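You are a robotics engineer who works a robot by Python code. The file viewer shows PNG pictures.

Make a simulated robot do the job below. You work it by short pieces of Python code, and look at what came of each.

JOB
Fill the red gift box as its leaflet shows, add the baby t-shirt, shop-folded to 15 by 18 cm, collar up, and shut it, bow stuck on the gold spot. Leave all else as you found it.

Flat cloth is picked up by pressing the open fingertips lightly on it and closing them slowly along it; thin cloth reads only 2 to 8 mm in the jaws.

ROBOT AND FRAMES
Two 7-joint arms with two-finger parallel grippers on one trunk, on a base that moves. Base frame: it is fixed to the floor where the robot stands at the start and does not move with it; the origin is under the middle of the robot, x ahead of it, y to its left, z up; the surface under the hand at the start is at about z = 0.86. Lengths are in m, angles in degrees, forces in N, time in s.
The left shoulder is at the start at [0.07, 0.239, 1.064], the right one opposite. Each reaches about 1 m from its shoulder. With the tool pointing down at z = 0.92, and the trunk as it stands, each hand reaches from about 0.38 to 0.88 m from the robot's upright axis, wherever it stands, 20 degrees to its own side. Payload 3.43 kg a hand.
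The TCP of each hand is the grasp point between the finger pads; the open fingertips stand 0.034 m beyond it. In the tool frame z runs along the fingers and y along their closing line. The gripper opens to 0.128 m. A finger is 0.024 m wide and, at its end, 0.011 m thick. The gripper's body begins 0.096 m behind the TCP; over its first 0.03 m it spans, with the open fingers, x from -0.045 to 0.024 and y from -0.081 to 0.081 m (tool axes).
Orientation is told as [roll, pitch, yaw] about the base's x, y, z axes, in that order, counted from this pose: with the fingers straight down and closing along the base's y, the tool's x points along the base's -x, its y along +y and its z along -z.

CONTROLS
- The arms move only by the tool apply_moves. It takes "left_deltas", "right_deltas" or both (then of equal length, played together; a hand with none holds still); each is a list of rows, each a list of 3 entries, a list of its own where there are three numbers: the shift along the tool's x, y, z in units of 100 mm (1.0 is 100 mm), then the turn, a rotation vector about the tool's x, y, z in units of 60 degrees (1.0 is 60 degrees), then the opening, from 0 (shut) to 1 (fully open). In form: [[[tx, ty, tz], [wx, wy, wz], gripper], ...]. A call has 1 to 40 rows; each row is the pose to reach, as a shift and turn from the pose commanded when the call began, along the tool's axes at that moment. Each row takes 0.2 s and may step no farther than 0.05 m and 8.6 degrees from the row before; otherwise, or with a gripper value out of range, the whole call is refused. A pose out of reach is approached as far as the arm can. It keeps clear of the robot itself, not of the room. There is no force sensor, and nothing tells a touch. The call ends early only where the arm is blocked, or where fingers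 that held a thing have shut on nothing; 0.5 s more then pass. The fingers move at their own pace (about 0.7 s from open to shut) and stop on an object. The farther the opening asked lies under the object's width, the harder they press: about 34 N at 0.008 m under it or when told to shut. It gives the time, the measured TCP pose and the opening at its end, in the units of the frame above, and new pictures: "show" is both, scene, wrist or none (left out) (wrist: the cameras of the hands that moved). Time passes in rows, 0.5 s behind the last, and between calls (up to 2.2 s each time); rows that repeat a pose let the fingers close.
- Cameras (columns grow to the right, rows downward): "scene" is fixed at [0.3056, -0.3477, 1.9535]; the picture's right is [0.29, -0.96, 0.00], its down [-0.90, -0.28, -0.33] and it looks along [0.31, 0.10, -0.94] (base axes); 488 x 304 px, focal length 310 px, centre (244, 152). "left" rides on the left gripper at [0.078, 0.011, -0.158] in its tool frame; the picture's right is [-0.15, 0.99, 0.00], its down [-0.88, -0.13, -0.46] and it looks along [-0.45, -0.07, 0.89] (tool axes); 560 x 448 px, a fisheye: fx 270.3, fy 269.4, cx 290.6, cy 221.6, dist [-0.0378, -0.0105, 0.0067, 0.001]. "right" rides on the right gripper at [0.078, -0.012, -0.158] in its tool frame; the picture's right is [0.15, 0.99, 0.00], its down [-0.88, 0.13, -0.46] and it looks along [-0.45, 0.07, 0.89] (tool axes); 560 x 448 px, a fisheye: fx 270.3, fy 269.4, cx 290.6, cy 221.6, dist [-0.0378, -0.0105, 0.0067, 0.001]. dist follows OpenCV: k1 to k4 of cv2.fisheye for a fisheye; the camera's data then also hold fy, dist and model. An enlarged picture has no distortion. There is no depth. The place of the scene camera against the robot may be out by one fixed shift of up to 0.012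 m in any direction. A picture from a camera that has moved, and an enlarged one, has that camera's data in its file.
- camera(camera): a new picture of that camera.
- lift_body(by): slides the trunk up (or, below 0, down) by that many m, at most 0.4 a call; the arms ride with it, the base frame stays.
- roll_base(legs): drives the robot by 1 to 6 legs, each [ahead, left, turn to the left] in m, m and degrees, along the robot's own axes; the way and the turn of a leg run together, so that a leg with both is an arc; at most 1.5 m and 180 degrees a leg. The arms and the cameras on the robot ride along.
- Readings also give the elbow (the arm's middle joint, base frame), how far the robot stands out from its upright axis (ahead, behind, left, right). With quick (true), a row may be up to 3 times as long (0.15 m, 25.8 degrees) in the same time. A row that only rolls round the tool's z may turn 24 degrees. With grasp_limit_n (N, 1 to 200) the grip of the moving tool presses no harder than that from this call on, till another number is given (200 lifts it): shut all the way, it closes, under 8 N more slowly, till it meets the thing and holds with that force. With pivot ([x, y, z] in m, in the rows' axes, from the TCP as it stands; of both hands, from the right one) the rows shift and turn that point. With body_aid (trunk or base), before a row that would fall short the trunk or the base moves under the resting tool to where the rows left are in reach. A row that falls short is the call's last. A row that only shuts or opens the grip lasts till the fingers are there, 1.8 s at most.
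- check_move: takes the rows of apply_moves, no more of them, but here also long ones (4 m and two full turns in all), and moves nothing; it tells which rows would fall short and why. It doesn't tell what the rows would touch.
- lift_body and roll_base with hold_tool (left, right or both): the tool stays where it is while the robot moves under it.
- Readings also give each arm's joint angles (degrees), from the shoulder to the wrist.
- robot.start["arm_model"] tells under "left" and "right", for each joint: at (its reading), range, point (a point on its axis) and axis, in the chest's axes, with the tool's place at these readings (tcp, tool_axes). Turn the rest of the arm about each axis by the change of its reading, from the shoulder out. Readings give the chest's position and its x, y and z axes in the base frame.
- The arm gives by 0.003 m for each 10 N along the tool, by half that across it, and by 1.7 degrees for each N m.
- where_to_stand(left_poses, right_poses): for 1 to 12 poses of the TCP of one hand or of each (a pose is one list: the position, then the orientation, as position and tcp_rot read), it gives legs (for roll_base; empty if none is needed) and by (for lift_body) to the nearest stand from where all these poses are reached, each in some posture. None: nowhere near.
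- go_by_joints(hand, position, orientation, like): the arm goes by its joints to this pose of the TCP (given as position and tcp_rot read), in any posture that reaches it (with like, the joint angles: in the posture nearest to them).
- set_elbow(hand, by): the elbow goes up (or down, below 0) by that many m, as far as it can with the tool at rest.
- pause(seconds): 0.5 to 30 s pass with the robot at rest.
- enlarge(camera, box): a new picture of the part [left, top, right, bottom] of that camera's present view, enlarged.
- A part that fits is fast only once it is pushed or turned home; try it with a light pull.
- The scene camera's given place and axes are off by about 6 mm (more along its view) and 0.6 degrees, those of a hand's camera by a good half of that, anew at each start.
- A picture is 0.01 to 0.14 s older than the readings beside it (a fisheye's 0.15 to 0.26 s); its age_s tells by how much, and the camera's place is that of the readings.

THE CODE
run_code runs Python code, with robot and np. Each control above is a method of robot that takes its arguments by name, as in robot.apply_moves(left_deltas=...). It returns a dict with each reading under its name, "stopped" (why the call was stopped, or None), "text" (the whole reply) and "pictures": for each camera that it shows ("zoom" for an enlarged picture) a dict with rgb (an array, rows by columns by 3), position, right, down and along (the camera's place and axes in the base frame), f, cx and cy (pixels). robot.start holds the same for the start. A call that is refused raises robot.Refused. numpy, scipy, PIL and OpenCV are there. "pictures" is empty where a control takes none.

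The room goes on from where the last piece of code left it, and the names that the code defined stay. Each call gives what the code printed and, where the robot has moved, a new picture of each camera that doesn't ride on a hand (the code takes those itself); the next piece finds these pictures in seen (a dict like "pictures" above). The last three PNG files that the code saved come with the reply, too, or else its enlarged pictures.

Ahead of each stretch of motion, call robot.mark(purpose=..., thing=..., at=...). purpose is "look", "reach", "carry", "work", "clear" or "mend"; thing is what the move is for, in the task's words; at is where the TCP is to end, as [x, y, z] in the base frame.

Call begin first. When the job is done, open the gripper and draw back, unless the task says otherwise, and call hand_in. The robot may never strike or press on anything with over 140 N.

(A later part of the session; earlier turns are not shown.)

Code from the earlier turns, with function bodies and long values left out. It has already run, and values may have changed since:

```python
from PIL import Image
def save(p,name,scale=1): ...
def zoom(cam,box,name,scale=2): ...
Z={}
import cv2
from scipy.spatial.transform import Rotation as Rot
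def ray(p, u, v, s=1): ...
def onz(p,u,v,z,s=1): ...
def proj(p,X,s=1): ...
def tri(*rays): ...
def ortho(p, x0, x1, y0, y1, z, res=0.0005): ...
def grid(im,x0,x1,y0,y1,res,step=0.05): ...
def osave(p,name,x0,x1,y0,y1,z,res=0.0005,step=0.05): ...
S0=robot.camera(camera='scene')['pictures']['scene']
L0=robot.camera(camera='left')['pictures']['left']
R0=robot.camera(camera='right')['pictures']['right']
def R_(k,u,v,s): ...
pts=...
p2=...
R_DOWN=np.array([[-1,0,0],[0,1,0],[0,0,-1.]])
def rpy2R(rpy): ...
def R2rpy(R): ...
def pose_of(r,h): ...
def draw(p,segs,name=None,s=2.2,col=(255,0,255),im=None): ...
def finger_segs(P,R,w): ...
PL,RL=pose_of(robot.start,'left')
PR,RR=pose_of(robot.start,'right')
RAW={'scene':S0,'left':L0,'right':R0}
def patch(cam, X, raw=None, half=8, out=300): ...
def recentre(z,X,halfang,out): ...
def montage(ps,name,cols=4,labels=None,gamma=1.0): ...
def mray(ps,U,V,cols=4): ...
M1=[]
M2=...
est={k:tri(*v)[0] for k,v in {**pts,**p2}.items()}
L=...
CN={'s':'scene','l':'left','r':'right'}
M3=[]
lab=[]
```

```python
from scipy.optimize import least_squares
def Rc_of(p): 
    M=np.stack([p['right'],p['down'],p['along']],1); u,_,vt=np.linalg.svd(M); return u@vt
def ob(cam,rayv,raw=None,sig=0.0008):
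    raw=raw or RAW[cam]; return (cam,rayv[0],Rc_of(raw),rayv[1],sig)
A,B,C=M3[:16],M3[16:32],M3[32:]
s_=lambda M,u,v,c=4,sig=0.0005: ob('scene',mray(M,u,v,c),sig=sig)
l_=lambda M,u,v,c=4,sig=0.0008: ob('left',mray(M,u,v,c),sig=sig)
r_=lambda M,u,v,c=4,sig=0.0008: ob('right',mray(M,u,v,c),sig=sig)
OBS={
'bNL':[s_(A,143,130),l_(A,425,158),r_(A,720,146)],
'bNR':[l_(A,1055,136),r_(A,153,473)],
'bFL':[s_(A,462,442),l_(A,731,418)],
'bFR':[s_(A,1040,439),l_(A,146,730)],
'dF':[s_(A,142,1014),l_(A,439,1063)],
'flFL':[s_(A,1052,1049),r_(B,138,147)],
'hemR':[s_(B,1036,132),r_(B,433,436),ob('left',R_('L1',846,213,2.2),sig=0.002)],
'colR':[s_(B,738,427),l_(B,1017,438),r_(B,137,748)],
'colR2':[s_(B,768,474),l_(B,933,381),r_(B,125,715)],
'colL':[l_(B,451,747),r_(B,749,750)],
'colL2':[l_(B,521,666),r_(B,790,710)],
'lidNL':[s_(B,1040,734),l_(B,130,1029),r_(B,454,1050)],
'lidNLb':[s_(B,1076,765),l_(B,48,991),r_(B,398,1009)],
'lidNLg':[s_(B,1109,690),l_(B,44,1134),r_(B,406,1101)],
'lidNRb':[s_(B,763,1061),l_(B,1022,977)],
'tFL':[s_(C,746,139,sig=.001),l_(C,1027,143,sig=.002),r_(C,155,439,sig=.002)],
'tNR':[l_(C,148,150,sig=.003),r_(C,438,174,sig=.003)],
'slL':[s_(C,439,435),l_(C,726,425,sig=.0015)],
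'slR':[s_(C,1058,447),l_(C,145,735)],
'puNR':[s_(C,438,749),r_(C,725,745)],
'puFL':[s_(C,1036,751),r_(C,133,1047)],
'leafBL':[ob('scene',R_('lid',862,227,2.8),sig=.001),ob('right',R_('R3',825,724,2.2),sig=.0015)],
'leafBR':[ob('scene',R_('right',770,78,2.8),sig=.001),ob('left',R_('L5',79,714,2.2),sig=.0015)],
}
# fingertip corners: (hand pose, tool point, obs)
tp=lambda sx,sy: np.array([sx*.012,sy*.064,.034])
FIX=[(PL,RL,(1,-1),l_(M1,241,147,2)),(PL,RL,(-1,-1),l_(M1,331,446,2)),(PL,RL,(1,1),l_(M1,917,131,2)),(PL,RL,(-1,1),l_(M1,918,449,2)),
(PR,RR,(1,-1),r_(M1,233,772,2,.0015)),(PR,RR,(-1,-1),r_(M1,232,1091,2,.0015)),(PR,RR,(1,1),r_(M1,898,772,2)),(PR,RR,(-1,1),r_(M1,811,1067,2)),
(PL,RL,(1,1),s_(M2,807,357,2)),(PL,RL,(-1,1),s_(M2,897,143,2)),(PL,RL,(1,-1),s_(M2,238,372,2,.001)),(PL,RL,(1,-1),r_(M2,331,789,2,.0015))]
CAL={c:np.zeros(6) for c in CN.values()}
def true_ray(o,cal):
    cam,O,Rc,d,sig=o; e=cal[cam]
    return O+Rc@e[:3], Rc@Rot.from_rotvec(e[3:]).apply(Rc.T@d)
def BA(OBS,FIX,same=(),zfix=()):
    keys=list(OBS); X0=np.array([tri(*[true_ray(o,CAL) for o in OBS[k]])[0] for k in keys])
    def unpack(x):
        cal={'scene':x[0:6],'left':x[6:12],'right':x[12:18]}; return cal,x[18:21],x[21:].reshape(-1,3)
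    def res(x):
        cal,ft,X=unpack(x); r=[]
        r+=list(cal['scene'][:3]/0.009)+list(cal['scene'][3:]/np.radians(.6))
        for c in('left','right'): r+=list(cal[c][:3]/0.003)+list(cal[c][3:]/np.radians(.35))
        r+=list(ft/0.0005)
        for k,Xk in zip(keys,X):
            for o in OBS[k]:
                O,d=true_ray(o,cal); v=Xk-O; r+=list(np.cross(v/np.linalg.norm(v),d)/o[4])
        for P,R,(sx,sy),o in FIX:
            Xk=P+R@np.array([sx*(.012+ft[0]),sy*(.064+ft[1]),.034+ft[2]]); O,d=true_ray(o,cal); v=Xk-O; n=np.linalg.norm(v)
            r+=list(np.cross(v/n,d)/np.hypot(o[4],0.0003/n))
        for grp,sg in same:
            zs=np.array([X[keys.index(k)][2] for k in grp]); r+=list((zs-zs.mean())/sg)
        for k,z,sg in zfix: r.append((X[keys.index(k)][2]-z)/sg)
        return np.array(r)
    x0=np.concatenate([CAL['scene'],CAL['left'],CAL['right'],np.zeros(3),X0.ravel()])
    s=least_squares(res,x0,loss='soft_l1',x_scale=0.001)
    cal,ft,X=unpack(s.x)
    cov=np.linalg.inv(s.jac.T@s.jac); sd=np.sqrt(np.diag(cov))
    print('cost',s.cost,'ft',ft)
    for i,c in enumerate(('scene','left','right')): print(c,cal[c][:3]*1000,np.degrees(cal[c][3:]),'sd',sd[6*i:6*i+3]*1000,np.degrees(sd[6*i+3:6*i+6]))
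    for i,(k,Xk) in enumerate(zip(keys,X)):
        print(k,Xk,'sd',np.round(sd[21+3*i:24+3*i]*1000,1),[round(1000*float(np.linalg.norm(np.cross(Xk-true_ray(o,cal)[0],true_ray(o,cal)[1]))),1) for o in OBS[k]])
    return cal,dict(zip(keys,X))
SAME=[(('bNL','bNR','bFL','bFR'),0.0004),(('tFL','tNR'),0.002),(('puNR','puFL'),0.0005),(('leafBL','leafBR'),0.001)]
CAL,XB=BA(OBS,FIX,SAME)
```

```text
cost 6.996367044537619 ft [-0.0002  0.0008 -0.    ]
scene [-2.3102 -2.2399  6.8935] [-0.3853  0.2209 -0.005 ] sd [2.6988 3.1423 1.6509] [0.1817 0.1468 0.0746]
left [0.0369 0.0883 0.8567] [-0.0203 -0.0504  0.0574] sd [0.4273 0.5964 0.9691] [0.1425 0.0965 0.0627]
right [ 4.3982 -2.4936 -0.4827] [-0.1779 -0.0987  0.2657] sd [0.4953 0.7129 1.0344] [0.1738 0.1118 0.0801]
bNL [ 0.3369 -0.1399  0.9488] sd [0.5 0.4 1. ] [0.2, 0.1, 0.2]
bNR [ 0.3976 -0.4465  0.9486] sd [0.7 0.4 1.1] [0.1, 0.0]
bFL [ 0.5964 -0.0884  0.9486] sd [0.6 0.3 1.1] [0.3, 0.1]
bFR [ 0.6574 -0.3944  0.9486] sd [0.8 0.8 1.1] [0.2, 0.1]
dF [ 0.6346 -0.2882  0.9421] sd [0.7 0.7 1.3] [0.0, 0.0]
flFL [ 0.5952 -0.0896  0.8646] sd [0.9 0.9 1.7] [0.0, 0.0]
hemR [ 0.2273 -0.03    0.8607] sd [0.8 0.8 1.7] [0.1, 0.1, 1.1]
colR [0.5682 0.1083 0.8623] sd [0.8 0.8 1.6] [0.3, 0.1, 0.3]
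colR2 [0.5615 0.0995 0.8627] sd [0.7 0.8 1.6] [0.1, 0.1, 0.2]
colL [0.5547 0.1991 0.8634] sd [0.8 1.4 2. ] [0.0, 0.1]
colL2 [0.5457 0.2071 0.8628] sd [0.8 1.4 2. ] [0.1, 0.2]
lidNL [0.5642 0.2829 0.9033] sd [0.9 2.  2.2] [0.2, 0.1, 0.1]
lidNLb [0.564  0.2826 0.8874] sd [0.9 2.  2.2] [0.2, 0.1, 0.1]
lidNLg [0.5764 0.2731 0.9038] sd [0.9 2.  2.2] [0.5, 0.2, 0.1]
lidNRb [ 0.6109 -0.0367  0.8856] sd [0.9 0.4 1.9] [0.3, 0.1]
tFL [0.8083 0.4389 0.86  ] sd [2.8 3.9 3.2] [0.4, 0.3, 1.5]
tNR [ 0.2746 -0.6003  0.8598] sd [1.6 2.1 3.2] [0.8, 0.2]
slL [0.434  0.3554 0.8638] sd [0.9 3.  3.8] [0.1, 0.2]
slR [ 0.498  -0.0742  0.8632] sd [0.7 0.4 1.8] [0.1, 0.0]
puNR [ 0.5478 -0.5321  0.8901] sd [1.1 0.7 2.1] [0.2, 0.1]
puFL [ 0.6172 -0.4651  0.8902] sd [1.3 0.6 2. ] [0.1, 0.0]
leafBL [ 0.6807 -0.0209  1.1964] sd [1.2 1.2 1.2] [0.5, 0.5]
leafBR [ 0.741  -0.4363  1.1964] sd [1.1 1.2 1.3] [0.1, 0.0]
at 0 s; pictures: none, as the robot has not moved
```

```python
def fix(p,cam):
    if p.get('fixed'): return p
    q=dict(p); Rc=Rc_of(p); e=CAL[cam]; Rn=Rc@Rot.from_rotvec(e[3:]).as_matrix()
    q['position']=np.array(p['position'])+Rc@e[:3]; q['right'],q['down'],q['along']=Rn.T; q['fixed']=True; q['cam']=cam; q['told']=p
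    return q
def cz(cam,box,name=None,scale=2.4):
    z=fix(robot.enlarge(camera=cam,box=[int(b) for b in box])['pictures']['zoom'],cam)
    if name: save(z,name,scale)
    return z
def shot(cam,name=None,scale=2):
    p=fix(robot.camera(camera=cam)['pictures'][cam],cam)
    if name: save(p,name,scale)
    return p
F={k:fix(v,'scene' if k[0] not in 'LR' else ('left' if k[0]=='L' else 'right')) for k,v in Z.items()}
F['t1']=cz('scene',[215,92,259,130],'a.png',2.8)
F['t2']=cz('scene',[255,96,299,134],'b.png',2.8)
print('tray NL top',tri(ray(F['tray'],203,315,2.4),ray(F['L4'],862,711,2.2)))
print('tray NL bot',tri(ray(F['tray'],213,372,2.4),ray(F['L4'],908,530,2.2)))
print('tray NL seam',tri(ray(F['tray'],205,325,2.4),ray(F['L4'],871,672,2.2)))
print('green FL',tri(ray(F['tray'],212,417,2.4),ray(F['L4'],797,511,2.2)))
```

```text
tray NL top (array([ 0.757 , -0.123 ,  0.9172]), [0.0008979044380169731, 0.000897904438017152])
tray NL bot (array([ 0.7587, -0.1228,  0.8623]), [0.0004947833152664282, 0.000494783315266682])
tray NL seam (array([ 0.7576, -0.123 ,  0.9065]), [0.00028416499480520425, 0.000284164994805271])
green FL (array([ 0.7306, -0.1335,  0.8906]), [1.9553230981191487e-05, 1.9553230981195712e-05])
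at 0 s; pictures: a.png, b.png
```

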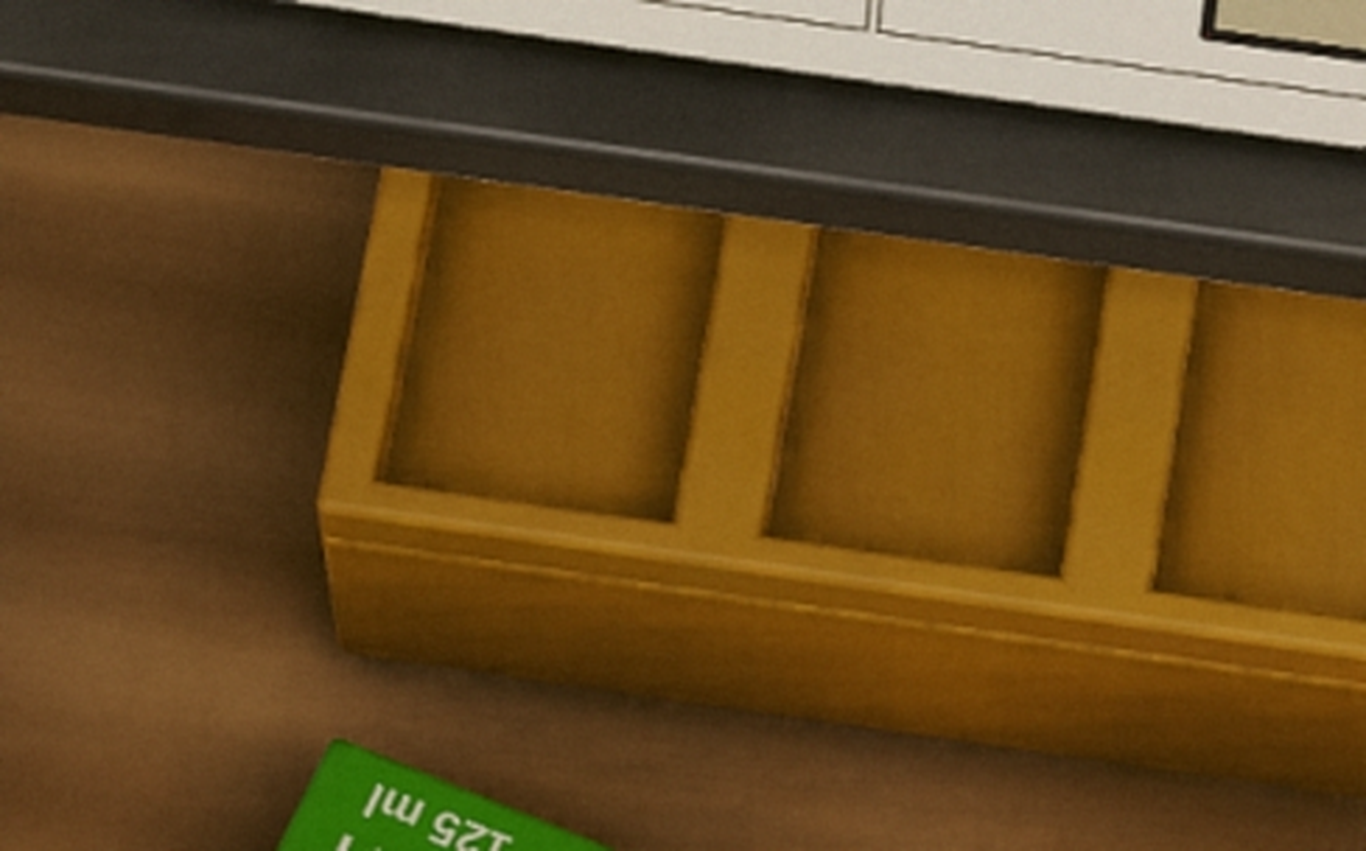

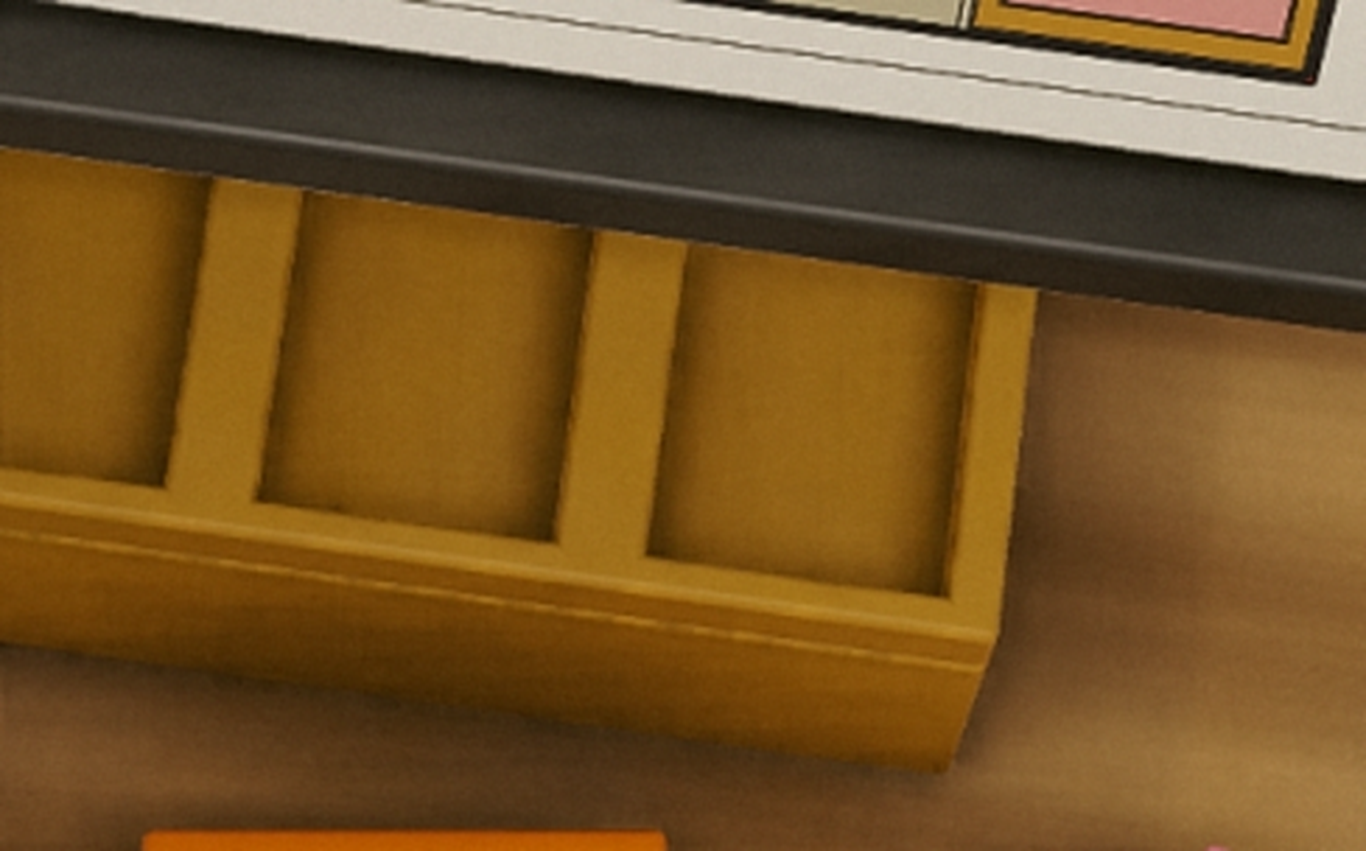

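```python
zt=0.9172
tp_={'NL':onz(F['t1'],317,509,zt,2.8),'NR':onz(F['t2'],998,641,zt,2.8),
'c1a':onz(F['t1'],372,480,zt,2.8),'c1b':onz(F['t1'],675,523,zt,2.8),'c2a':onz(F['t1'],757,534,zt,2.8),'c2b':onz(F['t1'],1062,577,zt,2.8),'c3a':onz(F['t1'],1147,589,zt,2.8),
'c2b_':onz(F['t2'],166,488,zt,2.8),'c3a_':onz(F['t2'],252,500,zt,2.8),'c3b':onz(F['t2'],557,543,zt,2.8),'c4a':onz(F['t2'],643,555,zt,2.8),'c4b':onz(F['t2'],950,598,zt,2.8),
'Lfar':onz(F['t1'],381,168,zt,2.8),'Rfar':onz(F['t2'],1036,290,zt,2.8),'ribfarL':onz(F['t2'],214,178,zt,2.8),'ribfarR':onz(F['t2'],302,191,zt,2.8)}
ey=tp_['NL']-tp_['NR']; Lt=np.linalg.norm(ey); ey/=Lt; ex=np.cross(ey,[0,0,1]); print('len',Lt,'yaw',np.degrees(np.arctan2(ex[1],ex[0])))
mid=(tp_['NL']+tp_['NR'])/2; print('mid',mid)
for k,v in tp_.items(): print(k,v,np.round([(v-mid)@ex*1000,(v-mid)@ey*1000],1))
print('bottom corner z',[tri(ray(F['t2'],u,v,2.8),(tp_['NR'],np.array([0,0,1.])))[0] for u,v in ((946,773),(985,668))])
def rect(P):
    P=np.array(P); c=P.mean(0); e1=(P[1]-P[0]+P[2]-P[3])/2; e2=(P[3]-P[0]+P[2]-P[1])/2
    a1=np.degrees(np.arctan2(e1[1],e1[0])); a2=np.degrees(np.arctan2(e2[1],e2[0]))
    return c,np.linalg.norm(e1),np.linalg.norm(e2),a1,a2
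zp=0.8903
PK={'green':[onz(F['tray'],u,v,zp,2.4) for u,v in ((155,526),(212,416),(431,502),(379,616))],
'orange':[onz(F['tray'],u,v,zp,2.4) for u,v in ((537,622),(536,501),(781,501),(786,623))],
'pink':[onz(F['right'],u,v,zp,2.8) for u,v in ((585,355),(615,275),(776,323),(749,406))],
'purple':[onz(F['box'],u,v,zp,2.8) for u,v in ((1196,490),(1191,300),(1292,302),(1302,490))]}
for k,v in PK.items(): print(k,rect(v))
print('box',rect([XB['bNL'],XB['bFL'],XB['bFR'],XB['bNR']]))
for k in ('shelf FL top','shelf FL bot','shelf FR top'):
    pass
print(tri(ray(F['lid'],801,262,2.8),ray(F['R3'],882,682,2.2)),tri(ray(F['lid'],806,277,2.8),ray(F['R3'],838,630,2.2)),tri(ray(F['right'],813,117,2.8),ray(F['L5'],34,676,2.2)))
print('leaflet from above', [ (u,v) for u,v in ()])
print('lid FL',onz(F['lid'],405,77,0.9033,2.8),'lid NR',onz(F['L3'],264,786,0.9033,2.2))
sh={'hemL':(256,665),'hemR':(750,744),'pitL':(373,296),'pitR':(841,361),'slLt':(267,178),'slLb':(303,311),'slRt':(1004,289),'slRb':(899,401),'shL':(470,108),'shR':(853,165),'colR':(754,90),'colL':(600,72),'colMid':(675,100),'neckL':(578,80),'neckR':(766,106)}
SH={k:onz(F['shirt'],u,v,0.8625,2.8) for k,(u,v) in sh.items()}
sy=SH['hemL']-SH['hemR']; sy/=np.linalg.norm(sy); sx=np.cross(sy,[0,0,1]); so=(SH['hemL']+SH['hemR'])/2
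print('shirt origin',so,'yaw',np.degrees(np.arctan2(sx[1],sx[0])))
for k,v in SH.items(): print(k,v,np.round([(v-so)@sx*1000,(v-so)@sy*1000],1))
print('table NL',onz(F['shirt'],37,701,0.86,2.8))
```

```text
len 0.25879705221093385 yaw 8.214016013786614
mid [ 0.7763 -0.2507  0.9172]
NL [ 0.7578 -0.1226  0.9172] [  0.  129.4]
NR [ 0.7948 -0.3787  0.9172] [   0.  -129.4]
c1a [ 0.7654 -0.1295  0.9172] [  6.5 121.4]
c1b [ 0.7725 -0.1793  0.9172] [ 6.4 71.2]
c2a [ 0.7745 -0.1926  0.9172] [ 6.5 57.7]
c2b [ 0.7817 -0.2424  0.9172] [6.5 7.4]
c3a [ 0.7836 -0.2562  0.9172] [ 6.5 -6.6]
c2b_ [ 0.7816 -0.2424  0.9172] [6.4 7.4]
c3a_ [ 0.7836 -0.2564  0.9172] [ 6.4 -6.8]
c3b [ 0.7907 -0.3059  0.9172] [  6.3 -56.8]
c4a [ 0.7927 -0.3199  0.9172] [  6.4 -70.8]
c4b [ 0.7999 -0.3694  0.9172] [   6.4 -120.9]
Lfar [ 0.8202 -0.1132  0.9172] [ 63.1 129.8]
Rfar [ 0.8577 -0.3694  0.9172] [  63.6 -129.1]
ribfarL [ 0.8379 -0.2342  0.9172] [63.3  7.4]
ribfarR [ 0.8398 -0.2488  0.9172] [63.2 -7.3]
bottom corner z [array([ 0.7948, -0.3784,  0.8615]), array([ 0.7948, -0.3785,  0.9059])]
green (array([ 0.7037, -0.1727,  0.8903]), np.float64(0.04639853782111687), np.float64(0.08529240047682649), np.float64(-6.711877524399599), np.float64(-96.07742266104067))
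orange (array([ 0.7243, -0.3009,  0.8903]), np.float64(0.045664352533614165), np.float64(0.08665669576065096), np.float64(16.97633638396661), np.float64(-73.16106987132761))
pink (array([ 0.7573, -0.4618,  0.8903]), np.float64(0.04803739896763454), np.float64(0.08600531373704404), np.float64(-4.730575447175329), np.float64(-91.41181330097079))
purple (array([ 0.5829, -0.4983,  0.8903]), np.float64(0.08557359335297733), np.float64(0.04624464707799808), np.float64(15.294754296367982), np.float64(-73.65217522874057))
box (array([ 0.4971, -0.2673,  0.9486]), np.float64(0.26482071433661286), np.float64(0.31227218133095075), np.float64(11.285970422764073), np.float64(-78.75806534544243))
(array([ 0.6663, -0.0044,  1.1901]), [0.00015754491948219513, 0.00015754491948229542]) (array([ 0.6668, -0.0031,  1.1795]), [0.00015144737454120784, 0.0001514473745412437]) (array([ 0.733 , -0.4564,  1.1901]), [0.0002738876685626182, 0.0002738876685623614])
leaflet from above []
lid FL [0.8366 0.3231 0.9033] lid NR [ 0.6111 -0.0365  0.9033]
shirt origin [0.2085 0.1034 0.8625] yaw 8.35616471655864
hemL [0.1888 0.2371 0.8625] [ -0.  135.2]
hemR [ 0.2281 -0.0304  0.8625] [  -0.  -135.2]
pitL [0.39   0.2676 0.8625] [203.5 136. ]
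pitR [0.4324 0.0001 0.8625] [ 206.6 -134.7]
slLt [0.4356 0.3573 0.8625] [261.7 218.2]
slLb [0.3706 0.3015 0.8625] [189.3 172.4]
slRt [ 0.4979 -0.0729  0.8625] [ 260.8 -216.5]
slRb [ 0.4208 -0.0392  0.8625] [ 189.4 -171.9]
shL [0.5088 0.2637 0.8625] [320.5 114.9]
shR [0.5416 0.0365 0.8625] [ 319.9 -114.6]
colR [0.5676 0.1092 0.8625] [356.2 -46.5]
colL [0.5516 0.2002 0.8625] [353.6  45.9]
colMid [0.5484 0.151  0.8625] [343.2  -2.3]
neckL [0.5432 0.2105 0.8625] [346.8  57.3]
neckR [0.5604 0.0986 0.8625] [347.6 -55.9]
table NL [0.1381 0.3411 0.86  ]
at 0 s; pictures: none, as the robot has not moved
```

```python
AM=robot.start['arm_model']
def chestT(r): 
    M=np.array(r['chest axes'],float).T; u,_,vt=np.linalg.svd(M); return np.array(r['chest position'],float),u@vt
def fk(h,q,chest):
    m=AM[h]; Rm=np.eye(3); t=np.zeros(3); pts=[];axs=[]
    for i in range(7):
        p=np.array(m['point'][i]); a=np.array(m['axis'][i]); a=a/np.linalg.norm(a)
        pts.append(Rm@p+t); axs.append(Rm@a)
        Ri=Rot.from_rotvec(a*np.radians(q[i]-m['at'][i])).as_matrix()
        t=Rm@(p-Ri@p)+t; Rm=Rm@Ri
    cp,cR=chest
    P=cp+cR@(Rm@np.array(m['tcp'])+t); R=cR@Rm@np.array(m['tool_axes']).T
    return P,R,cp+np.array(pts)@cR.T,np.array(axs)@cR.T
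ch0=chestT(robot.start)
for h in('left','right'):
    P,R,pp,aa=fk(h,robot.start[h+'_joint angles'],ch0); print(P,R2rpy(R));print(pp)
def circle(c,a,r,n=24):
    a=a/np.linalg.norm(a); e=np.cross(a,[0.3,0.5,0.8]);e/=np.linalg.norm(e); g=np.cross(a,e)
    return np.array([c+r*(np.cos(t)*e+np.sin(t)*g) for t in np.linspace(0,2*np.pi,n+1)])
def boxsegs(P,R,lo,hi):
    c=np.array([[x,y,z] for x in(lo[0],hi[0]) for y in(lo[1],hi[1]) for z in(lo[2],hi[2])])@R.T+P
    return [c[[0,1,3,2,0]],c[[4,5,7,6,4]]]+[c[[i,i+4]] for i in range(4)]
for h,nm,box in (('left','a.png',[85,70,195,155]),('right','b.png',[255,195,365,290])):
    P,R,pp,aa=fk(h,robot.start[h+'_joint angles'],ch0)
    z=cz('scene',box)
    segs=[circle(pp[5]+s*aa[5],aa[5],0.04) for s in(-0.035,0.035)]+[pp[3:6]]+boxsegs(P,R,(-.024,-.081,-.17),(.024,.081,-.096))+boxsegs(P,R,(.063,-.015+(.011 if h=='left' else -.012),-.185),(.1,.015+(.011 if h=='left' else -.012),-.15))+[circle(pp[6],aa[6],0.04)]
    draw(z,segs,nm,2.8)
# finger profile from the left camera: silhouette of side face x=+0.012
def on_tool_plane(p,u,v,s,P,R,ax,val):
    o,d=ray(p,u,v,s); o=R.T@(o-P); d=R.T@d; return o+d*(val-o[ax])/d[ax]
for u,v in ((147,583),(166,578),(200,572),(225,580),(250,596),(300,643),(358,686),(428,688),(500,732),(565,793),(680,865),(745,935),(810,970),(965,1097)):
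    print(on_tool_plane(F['L6'],u,v,2.2,PL,RL,0,0.012)*1000)
```

```text
[ 0.5537 -0.0044  1.0972] [-0.085  -0.1751  0.0385]
[[ 0.07    0.1633  1.0637]
 [ 0.07    0.2394  1.0637]
 [ 0.1793  0.2697  1.1241]
 [ 0.4411  0.3085  1.2688]
 [ 0.4955  0.215   1.2997]
 [ 0.553  -0.0041  1.3332]
 [ 0.5531 -0.0041  1.2782]]
[ 0.3946 -0.4506  1.0939] [ 0.1305 -0.0755  0.022 ]
[[ 0.07   -0.1633  1.0636]
 [ 0.07   -0.2394  1.0637]
 [ 0.0705 -0.353   1.1238]
 [ 0.1018 -0.612   1.2753]
 [ 0.2044 -0.5764  1.3054]
 [ 0.3943 -0.4511  1.3299]
 [ 0.3944 -0.451   1.2749]]
[12.     64.8637 33.2103]
[12.     67.5082 34.0894]
[12.     71.9198 34.5171]
[12.     73.6143 30.0701]
[12.     74.2721 22.9536]
[12.    73.796  5.5  ]
[12.     74.4881 -8.5406]
[ 12.      80.2296 -11.4651]
[ 12.      81.4169 -23.7976]
[ 12.      80.3496 -37.4308]
[ 12.      81.7667 -51.5884]
[ 12.      80.1522 -62.238 ]
[ 12.      81.2846 -67.4283]
[ 12.      80.723  -82.2078]
at 0 s; pictures: a.png, b.png
```

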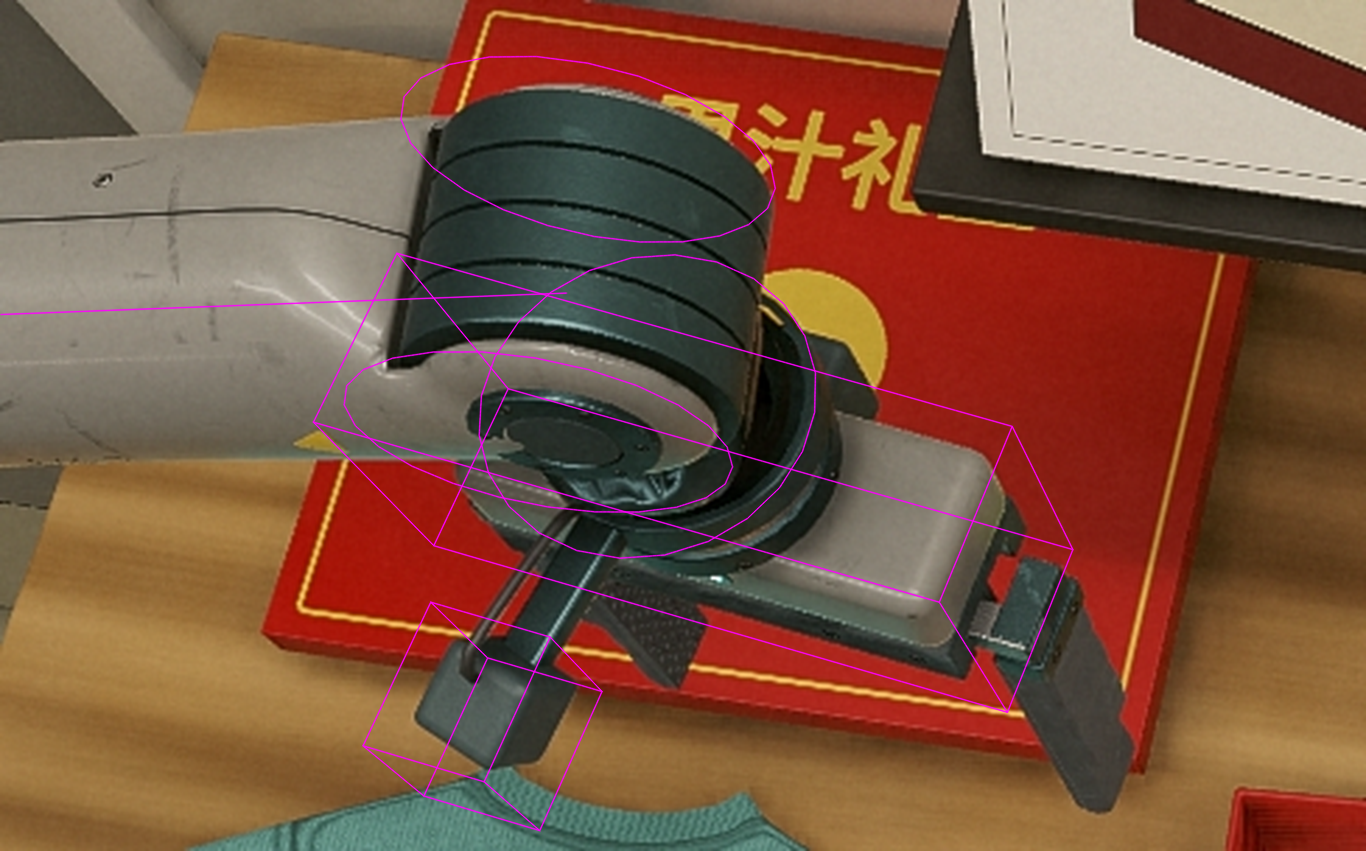

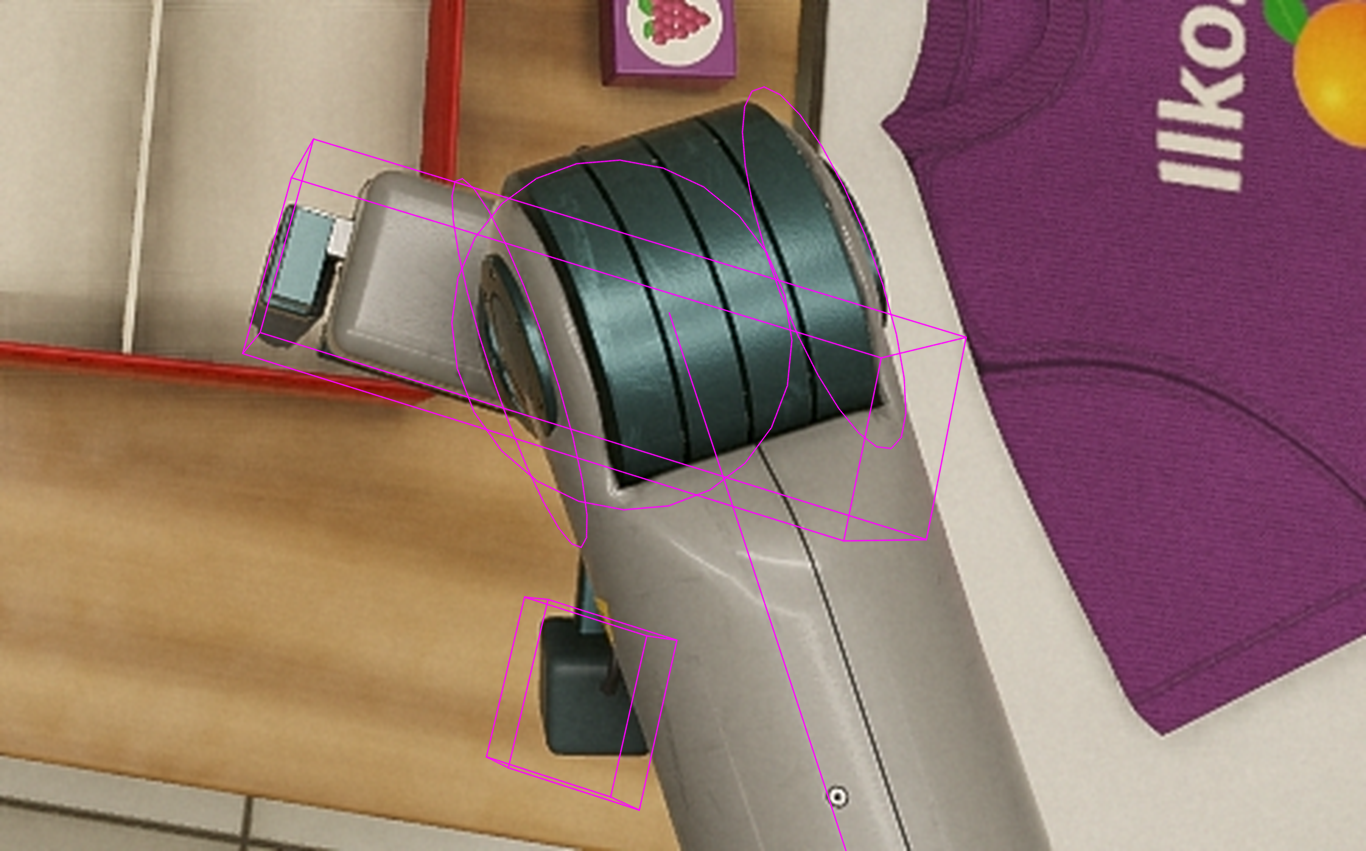

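```python
from scipy.interpolate import PchipInterpolator, CubicSpline
TY=np.radians(8.33); EU=np.array([np.cos(TY),np.sin(TY),0]); EV=np.array([-np.sin(TY),np.cos(TY),0]); EZ=np.array([0,0,1.])
def uvz(u,v,z): return u*EU+v*EV+z*EZ
def to_uv(P): P=np.array(P); return np.stack([P@EU,P@EV,P@EZ],-1)
def Rz(a): return Rot.from_euler('z',a,degrees=True).as_matrix()
def Ry(a): return Rot.from_euler('y',a,degrees=True).as_matrix()
def Rx(a): return Rot.from_euler('x',a,degrees=True).as_matrix()
def ori(yaw,lean=0,side=0): return Rz(yaw)@Ry(-lean)@Rx(side)@R_DOWN
for u,v in ((533,610),(541,628),(500,628)):
    o,d=ray(F['R3'],u,v,2.2)
    print([to_uv(o+d*(uu-o@EU)/(d@EU)) for uu in (0.68,0.78,0.88)])
o,d=ray(F['L5'],463,570,2.2); print('L5 visible to',[to_uv(o+d*(uu-o@EU)/(d@EU)) for uu in (0.66,0.78,0.88)])
CMD={'left':[PL.copy(),RL.copy(),1.0],'right':[PR.copy(),RR.copy(),1.0]}
LAST=robot.start
OPEN=0.128
def sample(start,wps,v=0.22,w=35.,ease=(True,True)):
    """wps: list of (P,R,grip_m or None[,speed]); smooth path, returns list of (P,R,g) rows"""
    Ps=[start[0]];Rs=[start[1]];gs=[start[2]];ts=[0.]
    for wp in wps:
        P=np.array(wp[0],float) if wp[0] is not None else Ps[-1]; R=wp[1] if wp[1] is not None else Rs[-1]
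        g=gs[-1] if wp[2] is None else wp[2]/OPEN; vv=wp[3] if len(wp)>3 else v
        dt=max(np.linalg.norm(P-Ps[-1])/vv,np.degrees(Rot.from_matrix(Rs[-1].T@R).magnitude())/w,0.2)
        Ps.append(P);Rs.append(R);gs.append(g);ts.append(ts[-1]+dt)
    return Ps,Rs,gs,np.array(ts)
def rows_from(Ps,Rs,gs,ts,n=None):
    T=ts[-1]; fP=PchipInterpolator(ts,np.array(Ps))
    qs=[Rot.from_matrix(R).as_quat() for R in Rs]
    for i in range(1,len(qs)):
        if qs[i]@qs[i-1]<0: qs[i]=-qs[i]
    fq=PchipInterpolator(ts,np.array(qs)); fg=lambda t: float(np.interp(t,ts,gs))
    n=n or max(1,int(np.ceil(T/0.2))+1)
    while True:
        wts=np.ones(n)
        if n>=4: wts[0]=0.55; wts[-1]=0.5
        tt=np.cumsum(wts)/wts.sum()*T; tt[-1]=T
        out=[(fP(t),Rot.from_quat(fq(t)).as_matrix(),fg(t)) for t in tt]
        pr=[(Ps[0],Rs[0])]+[(o[0],o[1]) for o in out]
        ok=all(np.linalg.norm(a[0]-b[0])<0.0485 and np.degrees(Rot.from_matrix(a[1].T@b[1]).magnitude())<8.4 for a,b in zip(pr,pr[1:]))
        if ok: return out
        n+=1
def plan(h,wps,start=None,n=None,**kw): return rows_from(*sample(start or CMD[h],wps,**kw),n=n)
def deltas(h,rows,start=None):
    P0,R0_,_=start or CMD[h]
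    return [[list(map(float,R0_.T@(P-P0)*10)),list(map(float,np.degrees(Rot.from_matrix(R0_.T@R).as_rotvec())/60)),float(np.clip(g,0,1))] for P,R,g in rows]
def report(r,hs):
    for h in hs:
        P,R=pose_of(r,h); print(h,'P',P,'rpy',r[h+'_tcp_rot'],'grip',r[h+'_grip_width'],'| err mm',np.round((P-CMD[h][0])*1000,1),'deg',np.round(np.degrees(Rot.from_matrix(R@CMD[h][1].T).as_rotvec()),2),'\n   q',r[h+'_joint angles'],'elbow',r[h+'_elbow'])
    print('t',r['t'],'stopped',r['stopped'],'chest',r['chest position'])
def run(left=None,right=None,quiet=False,**kw):
    global LAST
    rows={h:list(v) for h,v in(('left',left),('right',right)) if v}
    n=max(len(v) for v in rows.values())
    for h in rows: rows[h]+= [rows[h][-1]]*(n-len(rows[h]))
    for i in range(0,n,40):
        args={h+'_deltas':deltas(h,rows[h][i:i+40]) for h in rows}
        r=robot.apply_moves(**args,**kw); LAST=r
        for h in rows: CMD[h]=list(rows[h][i:i+40][-1])
        if r['stopped']: print('STOPPED',r['text']); break
    if not quiet: report(r,rows)
    return r
def check(left=None,right=None,step=1):
    args={}
    for h,v in(('left',left),('right',right)):
        if v: args[h+'_deltas']=deltas(h,(v[::-step])[::-1])
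    r=robot.check_move(**args); print(r['text']); return r
def ik(h,P,R,q0,chest,qref=None,wref=0.02):
    rng=np.array(AM[h]['range']); qref=np.array(q0 if qref is None else qref,float)
    def res(q):
        p,r,_,_=fk(h,q,chest); return np.concatenate([(p-P)*10,Rot.from_matrix(r@R.T).as_rotvec()*3,np.radians(q-qref)*wref])
    s=least_squares(res,np.clip(q0,rng[:,0]+1.01,rng[:,1]-1.01),bounds=(rng[:,0]+1,rng[:,1]-1),x_scale=10)
    return s.x,np.linalg.norm(s.fun[:6])
def hand_spheres(P,R,w,h):
    S=[]
    for sg in(-1,1):
        for zz in (-0.02,-0.05,-0.08): S.append(([0,sg*(w/2+.008),zz],0.015))
    for yy in (-.06,-.03,0,.03,.06):
        for zz in(-.115,-.15): S.append(([0,yy,zz],0.033))
    S+=[([-.03,0,-.12],.025),([-.03,0,-.15],.025),([0,0,-.18],.045),([0,0,-.236],.052),([.083,.011 if h=='left' else -.012,-.168],.022),([.055,0,-.17],.015)]
    return [(P+R@np.array(c),r) for c,r in S]
def dbox(p,lo,hi): return np.linalg.norm(np.maximum(0,np.maximum(np.array(lo)-p,p-np.array(hi))))
SHELF=((0.6586,-0.558,1.178),(0.9,-0.101,1.6))
def clearance(h,rows,q0=None,verbose=True):
    q=np.array(q0 if q0 is not None else LAST[h+'_joint angles']); ch=chestT(LAST); out=[]
    for P,R,g in rows:
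        q,e=ik(h,P,R,q,ch); _,_,pp,_=fk(h,q,ch)
        S=hand_spheres(P,R,g*OPEN,h); Sa=[(pp[5]+(pp[4]-pp[5])*t,0.043) for t in np.linspace(0,1.3,8)]
        d1=min(dbox(to_uv(c),*SHELF)-r for c,r in S); d2=min(dbox(to_uv(c),*SHELF)-r for c,r in Sa)
        out.append((d1,d2,e,q.copy()))
    if verbose: print('shelf clearance hand %.3f arm %.3f; worst ik err %.3f'%(min(o[0] for o in out),min(o[1] for o in out),max(o[2] for o in out)),'q end',np.round(out[-1][3]))
    return out
TRAY_YAW=8.21; tex=Rz(TRAY_YAW)[:,0]; tey=Rz(TRAY_YAW)[:,1]
TRAY_C=np.array([0.7763,-0.2507,0.9172])+tex*0.0515+tey*0.0003
Rg=ori(TRAY_YAW,45); Pg=np.array([TRAY_C[0],TRAY_C[1],0.9072])-Rg@np.array([.012,0,.034])
Ppre=Pg-tex*0.035+EZ*0.04
print(Pg,Ppre)
BOX_C=np.array([0.4971,-0.2673,0.9486]); BOX_YAW=11.26; bex=Rz(BOX_YAW)[:,0]; bey=Rz(BOX_YAW)[:,1]
BAY=BOX_C+bey*(-0.1017)
Rp=ori(BOX_YAW+90,45); Pp=np.array([BAY[0],BAY[1],0.9072+0.0046])-Rp@np.array([.012,0,.034]); print(Pp)
r1=plan('right',[(Ppre-tex*0.10+EZ*0.07,ori(TRAY_YAW,40),0.06),(Ppre,Rg,0.045)])
r2=plan('right',[(Pg,Rg,0.045,0.06)],start=r1[-1])
r3=plan('right',[(Pg+EZ*.036-tex*.012,Rg,None,0.08),(Pg+EZ*.11-tex*.10,Rg,None),(Pp+EZ*.11,Rp,None),(Pp,Rp,None)],start=r2[-1])
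print(len(r1),len(r2),len(r3))
o=clearance('right',r1+r2+r3)
for i in (len(r1)-1,len(r1)+len(r2)-1,len(o)-1): print(np.round(o[i][3]))
check(right=r1+r2+r3,step=2)
```

```text
[array([ 0.68  , -0.1843,  1.171 ]), array([ 0.78  , -0.111 ,  1.1528]), array([ 0.88  , -0.0377,  1.1347])]
[array([ 0.68  , -0.1857,  1.175 ]), array([ 0.78  , -0.1127,  1.1578]), array([ 0.88  , -0.0397,  1.1406])]
[array([ 0.68  , -0.2005,  1.175 ]), array([ 0.78  , -0.1309,  1.1577]), array([ 0.88  , -0.0613,  1.1405])]
L5 visible to [array([ 0.66  , -0.4019,  1.1786]), array([ 0.78  , -0.6218,  1.13  ]), array([ 0.88  , -0.8052,  1.0895])]
[ 0.8118 -0.2453  0.9397] [ 0.7772 -0.2503  0.9797]
[ 0.52   -0.3823  0.9443]
12 6 29
shelf clearance hand 0.020 arm 0.036; worst ik err 2.823 q end [ -36.  146.  -12.   94. -163.  -72. -137.]
[ -50.  146.   39.   99. -105.   33. -112.]
[ -59.  146.   45.   93. -108.   35. -115.]
[ -36.  146.  -12.   94. -163.  -72. -137.]
right hand would fall short: row 17, 18, 19, 20, 21, 22, 23, 24 (row 17: joint 7 at its end (1 is at the shoulder); short by 0.014 m and 7.0 degrees; another posture of the arm reaches the last pose; with body_aid the robot looks for a place from which the rows are in reach)
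at 0 s; pictures: scene
```

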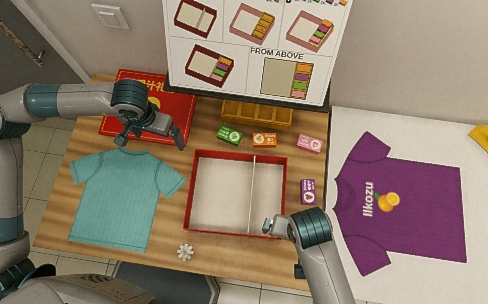

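```python
def wrist_postures(h,P,R,chest,n=40,seed=0):
    rng=np.array(AM[h]['range']); rs=np.random.RandomState(seed); out=[]
    for i in range(n):
        q0=rng[:,0]+rs.rand(7)*(rng[:,1]-rng[:,0]); q,e=ik(h,P,R,q0,chest,wref=0.002)
        if e<0.01:
            _,_,pp,_=fk(h,q,chest); out.append((np.min(np.minimum(q-rng[:,0],rng[:,1]-q)),q,pp[3]))
    return sorted(out,key=lambda o:-o[0])
def tray_plan(h,top,turn,lean=45):
    fl=Rz(0)
    def O(yaw,l): return ori(yaw+180,-l) if top else ori(yaw,l)
    cx=-.012 if top else .012
    Rg=O(TRAY_YAW,lean); Pg=np.array([TRAY_C[0],TRAY_C[1],0.9072])-Rg@np.array([cx,0,.034]); Ppre=Pg-tex*0.035+EZ*0.035
    Rp=O(BOX_YAW+turn,lean); Pp=np.array([BAY[0],BAY[1],0.9118])-Rp@np.array([cx,0,.034])
    w=[]
    if top:
        s=-1 if h=='right' else 1
        w=[((CMD[h][0]+Ppre-tex*.1+EZ*.05)/2,ori(s*90,0),None)]
    r1=plan(h,w+[(Ppre-tex*0.10+EZ*0.05,O(TRAY_YAW,lean),0.06),(Ppre,Rg,0.045)])
    r2=plan(h,[(Pg,Rg,0.045,0.06)],start=r1[-1])
    r3=plan(h,[(Pg+EZ*.036-tex*.015,Rg,None,0.08),(Pg+EZ*.105-tex*.12,Rg,None),(Pp+EZ*.11,Rp,None),(Pp,Rp,None)],start=r2[-1])
    return r1,r2,r3
for h in('right','left'):
    for top in (0,1):
        for turn in (90,-90):
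            r1,r2,r3=tray_plan(h,top,turn); rr=r1+r2+r3
            print(h,'top',top,'turn',turn,len(rr),end=' '); check(**{h:rr},step=3)
```

```text
right top 0 turn 90 48 right hand would fall short: row 12, 13, 14, 15, 16 (row 12: joint 7 at its end (1 is at the shoulder); short by 0.038 m and 22.0 degrees; another posture of the arm reaches the last pose; with body_aid the robot looks for a place from which the rows are in reach)
right top 0 turn -90 47 every row is in reach
right top 1 turn 90 70 every row is in reach
right top 1 turn -90 69 right hand would fall short: row 18, 19, 20, 21, 22, 23 (row 18: joint 1, 6, 7 at its end (1 is at the shoulder); short by 0.016 m and 119.0 degrees; another posture of the arm reaches the last pose; with body_aid the robot looks for a place from which the rows are in reach)
left top 0 turn 90 49 left hand would fall short: row 5, 6, 7, 8, 9, 10, 11, 12, 13, 14, 15, 16, 17 (row 5: joint 2 at its end (1 is at the shoulder); short by 0.064 m and 0.0 degrees; no clear posture reaches the last pose from here; it does with the base 0.0 m ahead and -0.3 to the left; with body_aid the robot looks for a place from which the rows are in reach)
left top 0 turn -90 48 left hand would fall short: row 4, 5, 6, 7, 8, 9 (row 4: joint 2 at its end (1 is at the shoulder); short by 0.029 m and 0.0 degrees; another posture of the arm reaches the last pose; with body_aid the robot looks for a place from which the rows are in reach)
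left top 1 turn 90 73 left hand would fall short: row 11, 13, 14, 15, 16, 17, 18, 19, 20, 21, 22, 23, 24, 25 (row 11: joint 2 at its end (1 is at the shoulder); short by 0.014 m and 220.0 degrees; no clear posture reaches the last pose from here; it does with the base 0.0 m ahead and -0.3 to the left; with body_aid the robot looks for a place from which the rows are in reach)
left top 1 turn -90 72 left hand would fall short: row 11, 12, 13, 14, 15, 16, 17, 19 (row 11: joint 2 at its end (1 is at the shoulder); short by 0.013 m and 215.0 degrees; another posture of the arm reaches the last pose; with body_aid the robot looks for a place from which the rows are in reach)
at 0 s; pictures: scene
```

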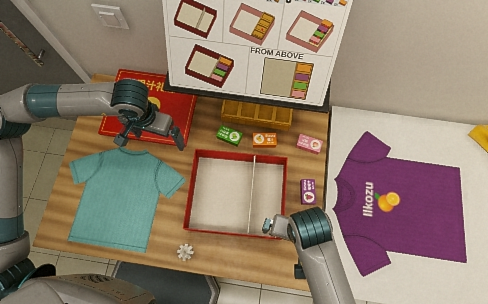

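```python
Rg=ori(TRAY_YAW,45); Pg=np.array([TRAY_C[0],TRAY_C[1],0.9072])-Rg@np.array([.012,0,.034])
Ppre=Pg-tex*0.028+EZ*0.028
r1=plan('right',[(Ppre-tex*0.12+EZ*0.06-tey*0.025,ori(TRAY_YAW,40),0.06),(Ppre,Rg,0.045,0.15)])
o=clearance('right',r1); print([round(x[0],3) for x in o])
check(right=r1)
robot.mark(purpose='reach',thing='tray insert for the gift box',at=list(map(float,Pg)))
r=run(right=r1)
def campose(h,p):
    # TCP pose implied by the told camera place
    t=p.get('told',p); Rc=Rc_of(t); m=MOUNT[h]; R=Rc@m[1].T; return np.array(t['position'])-R@m[0],R
MOUNT={'left':(RL.T@(L0['position']-PL),RL.T@Rc_of(L0)),'right':(RR.T@(R0['position']-PR),RR.T@Rc_of(R0))}
H=shot('right','a.png'); P,R=campose('right',H); print(P,R2rpy(R))
Hz=cz('right',[170,130,410,290],'b.png',2.2)
```

```text
shelf clearance hand 0.044 arm 0.053; worst ik err 0.000 q end [ -52.  146.   40.   98. -107.   33. -112.]
[np.float64(0.26), np.float64(0.233), np.float64(0.207), np.float64(0.182), np.float64(0.156), np.float64(0.131), np.float64(0.108), np.float64(0.086), np.float64(0.067), np.float64(0.055), np.float64(0.048), np.float64(0.046), np.float64(0.049), np.float64(0.044)]
every row is in reach
right P [ 0.7831 -0.2483  0.9694] rpy [0.0, -44.9, 8.1] grip 0.0463 | err mm [-1.   1.   1.7] deg [-0.01  0.1  -0.11] 
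   q [-53.4, 143.6, 44.8, 99.3, -107.9, 37.4, -113.0] elbow [0.371, -0.475, 1.259]
t 4.2 stopped None chest [0.0047, -0.0011, 1.063]
[ 0.7828 -0.2484  0.9697] [ -0.0907 -44.8334   8.1192]
at 4 s; pictures: scene, a.png, b.png
```

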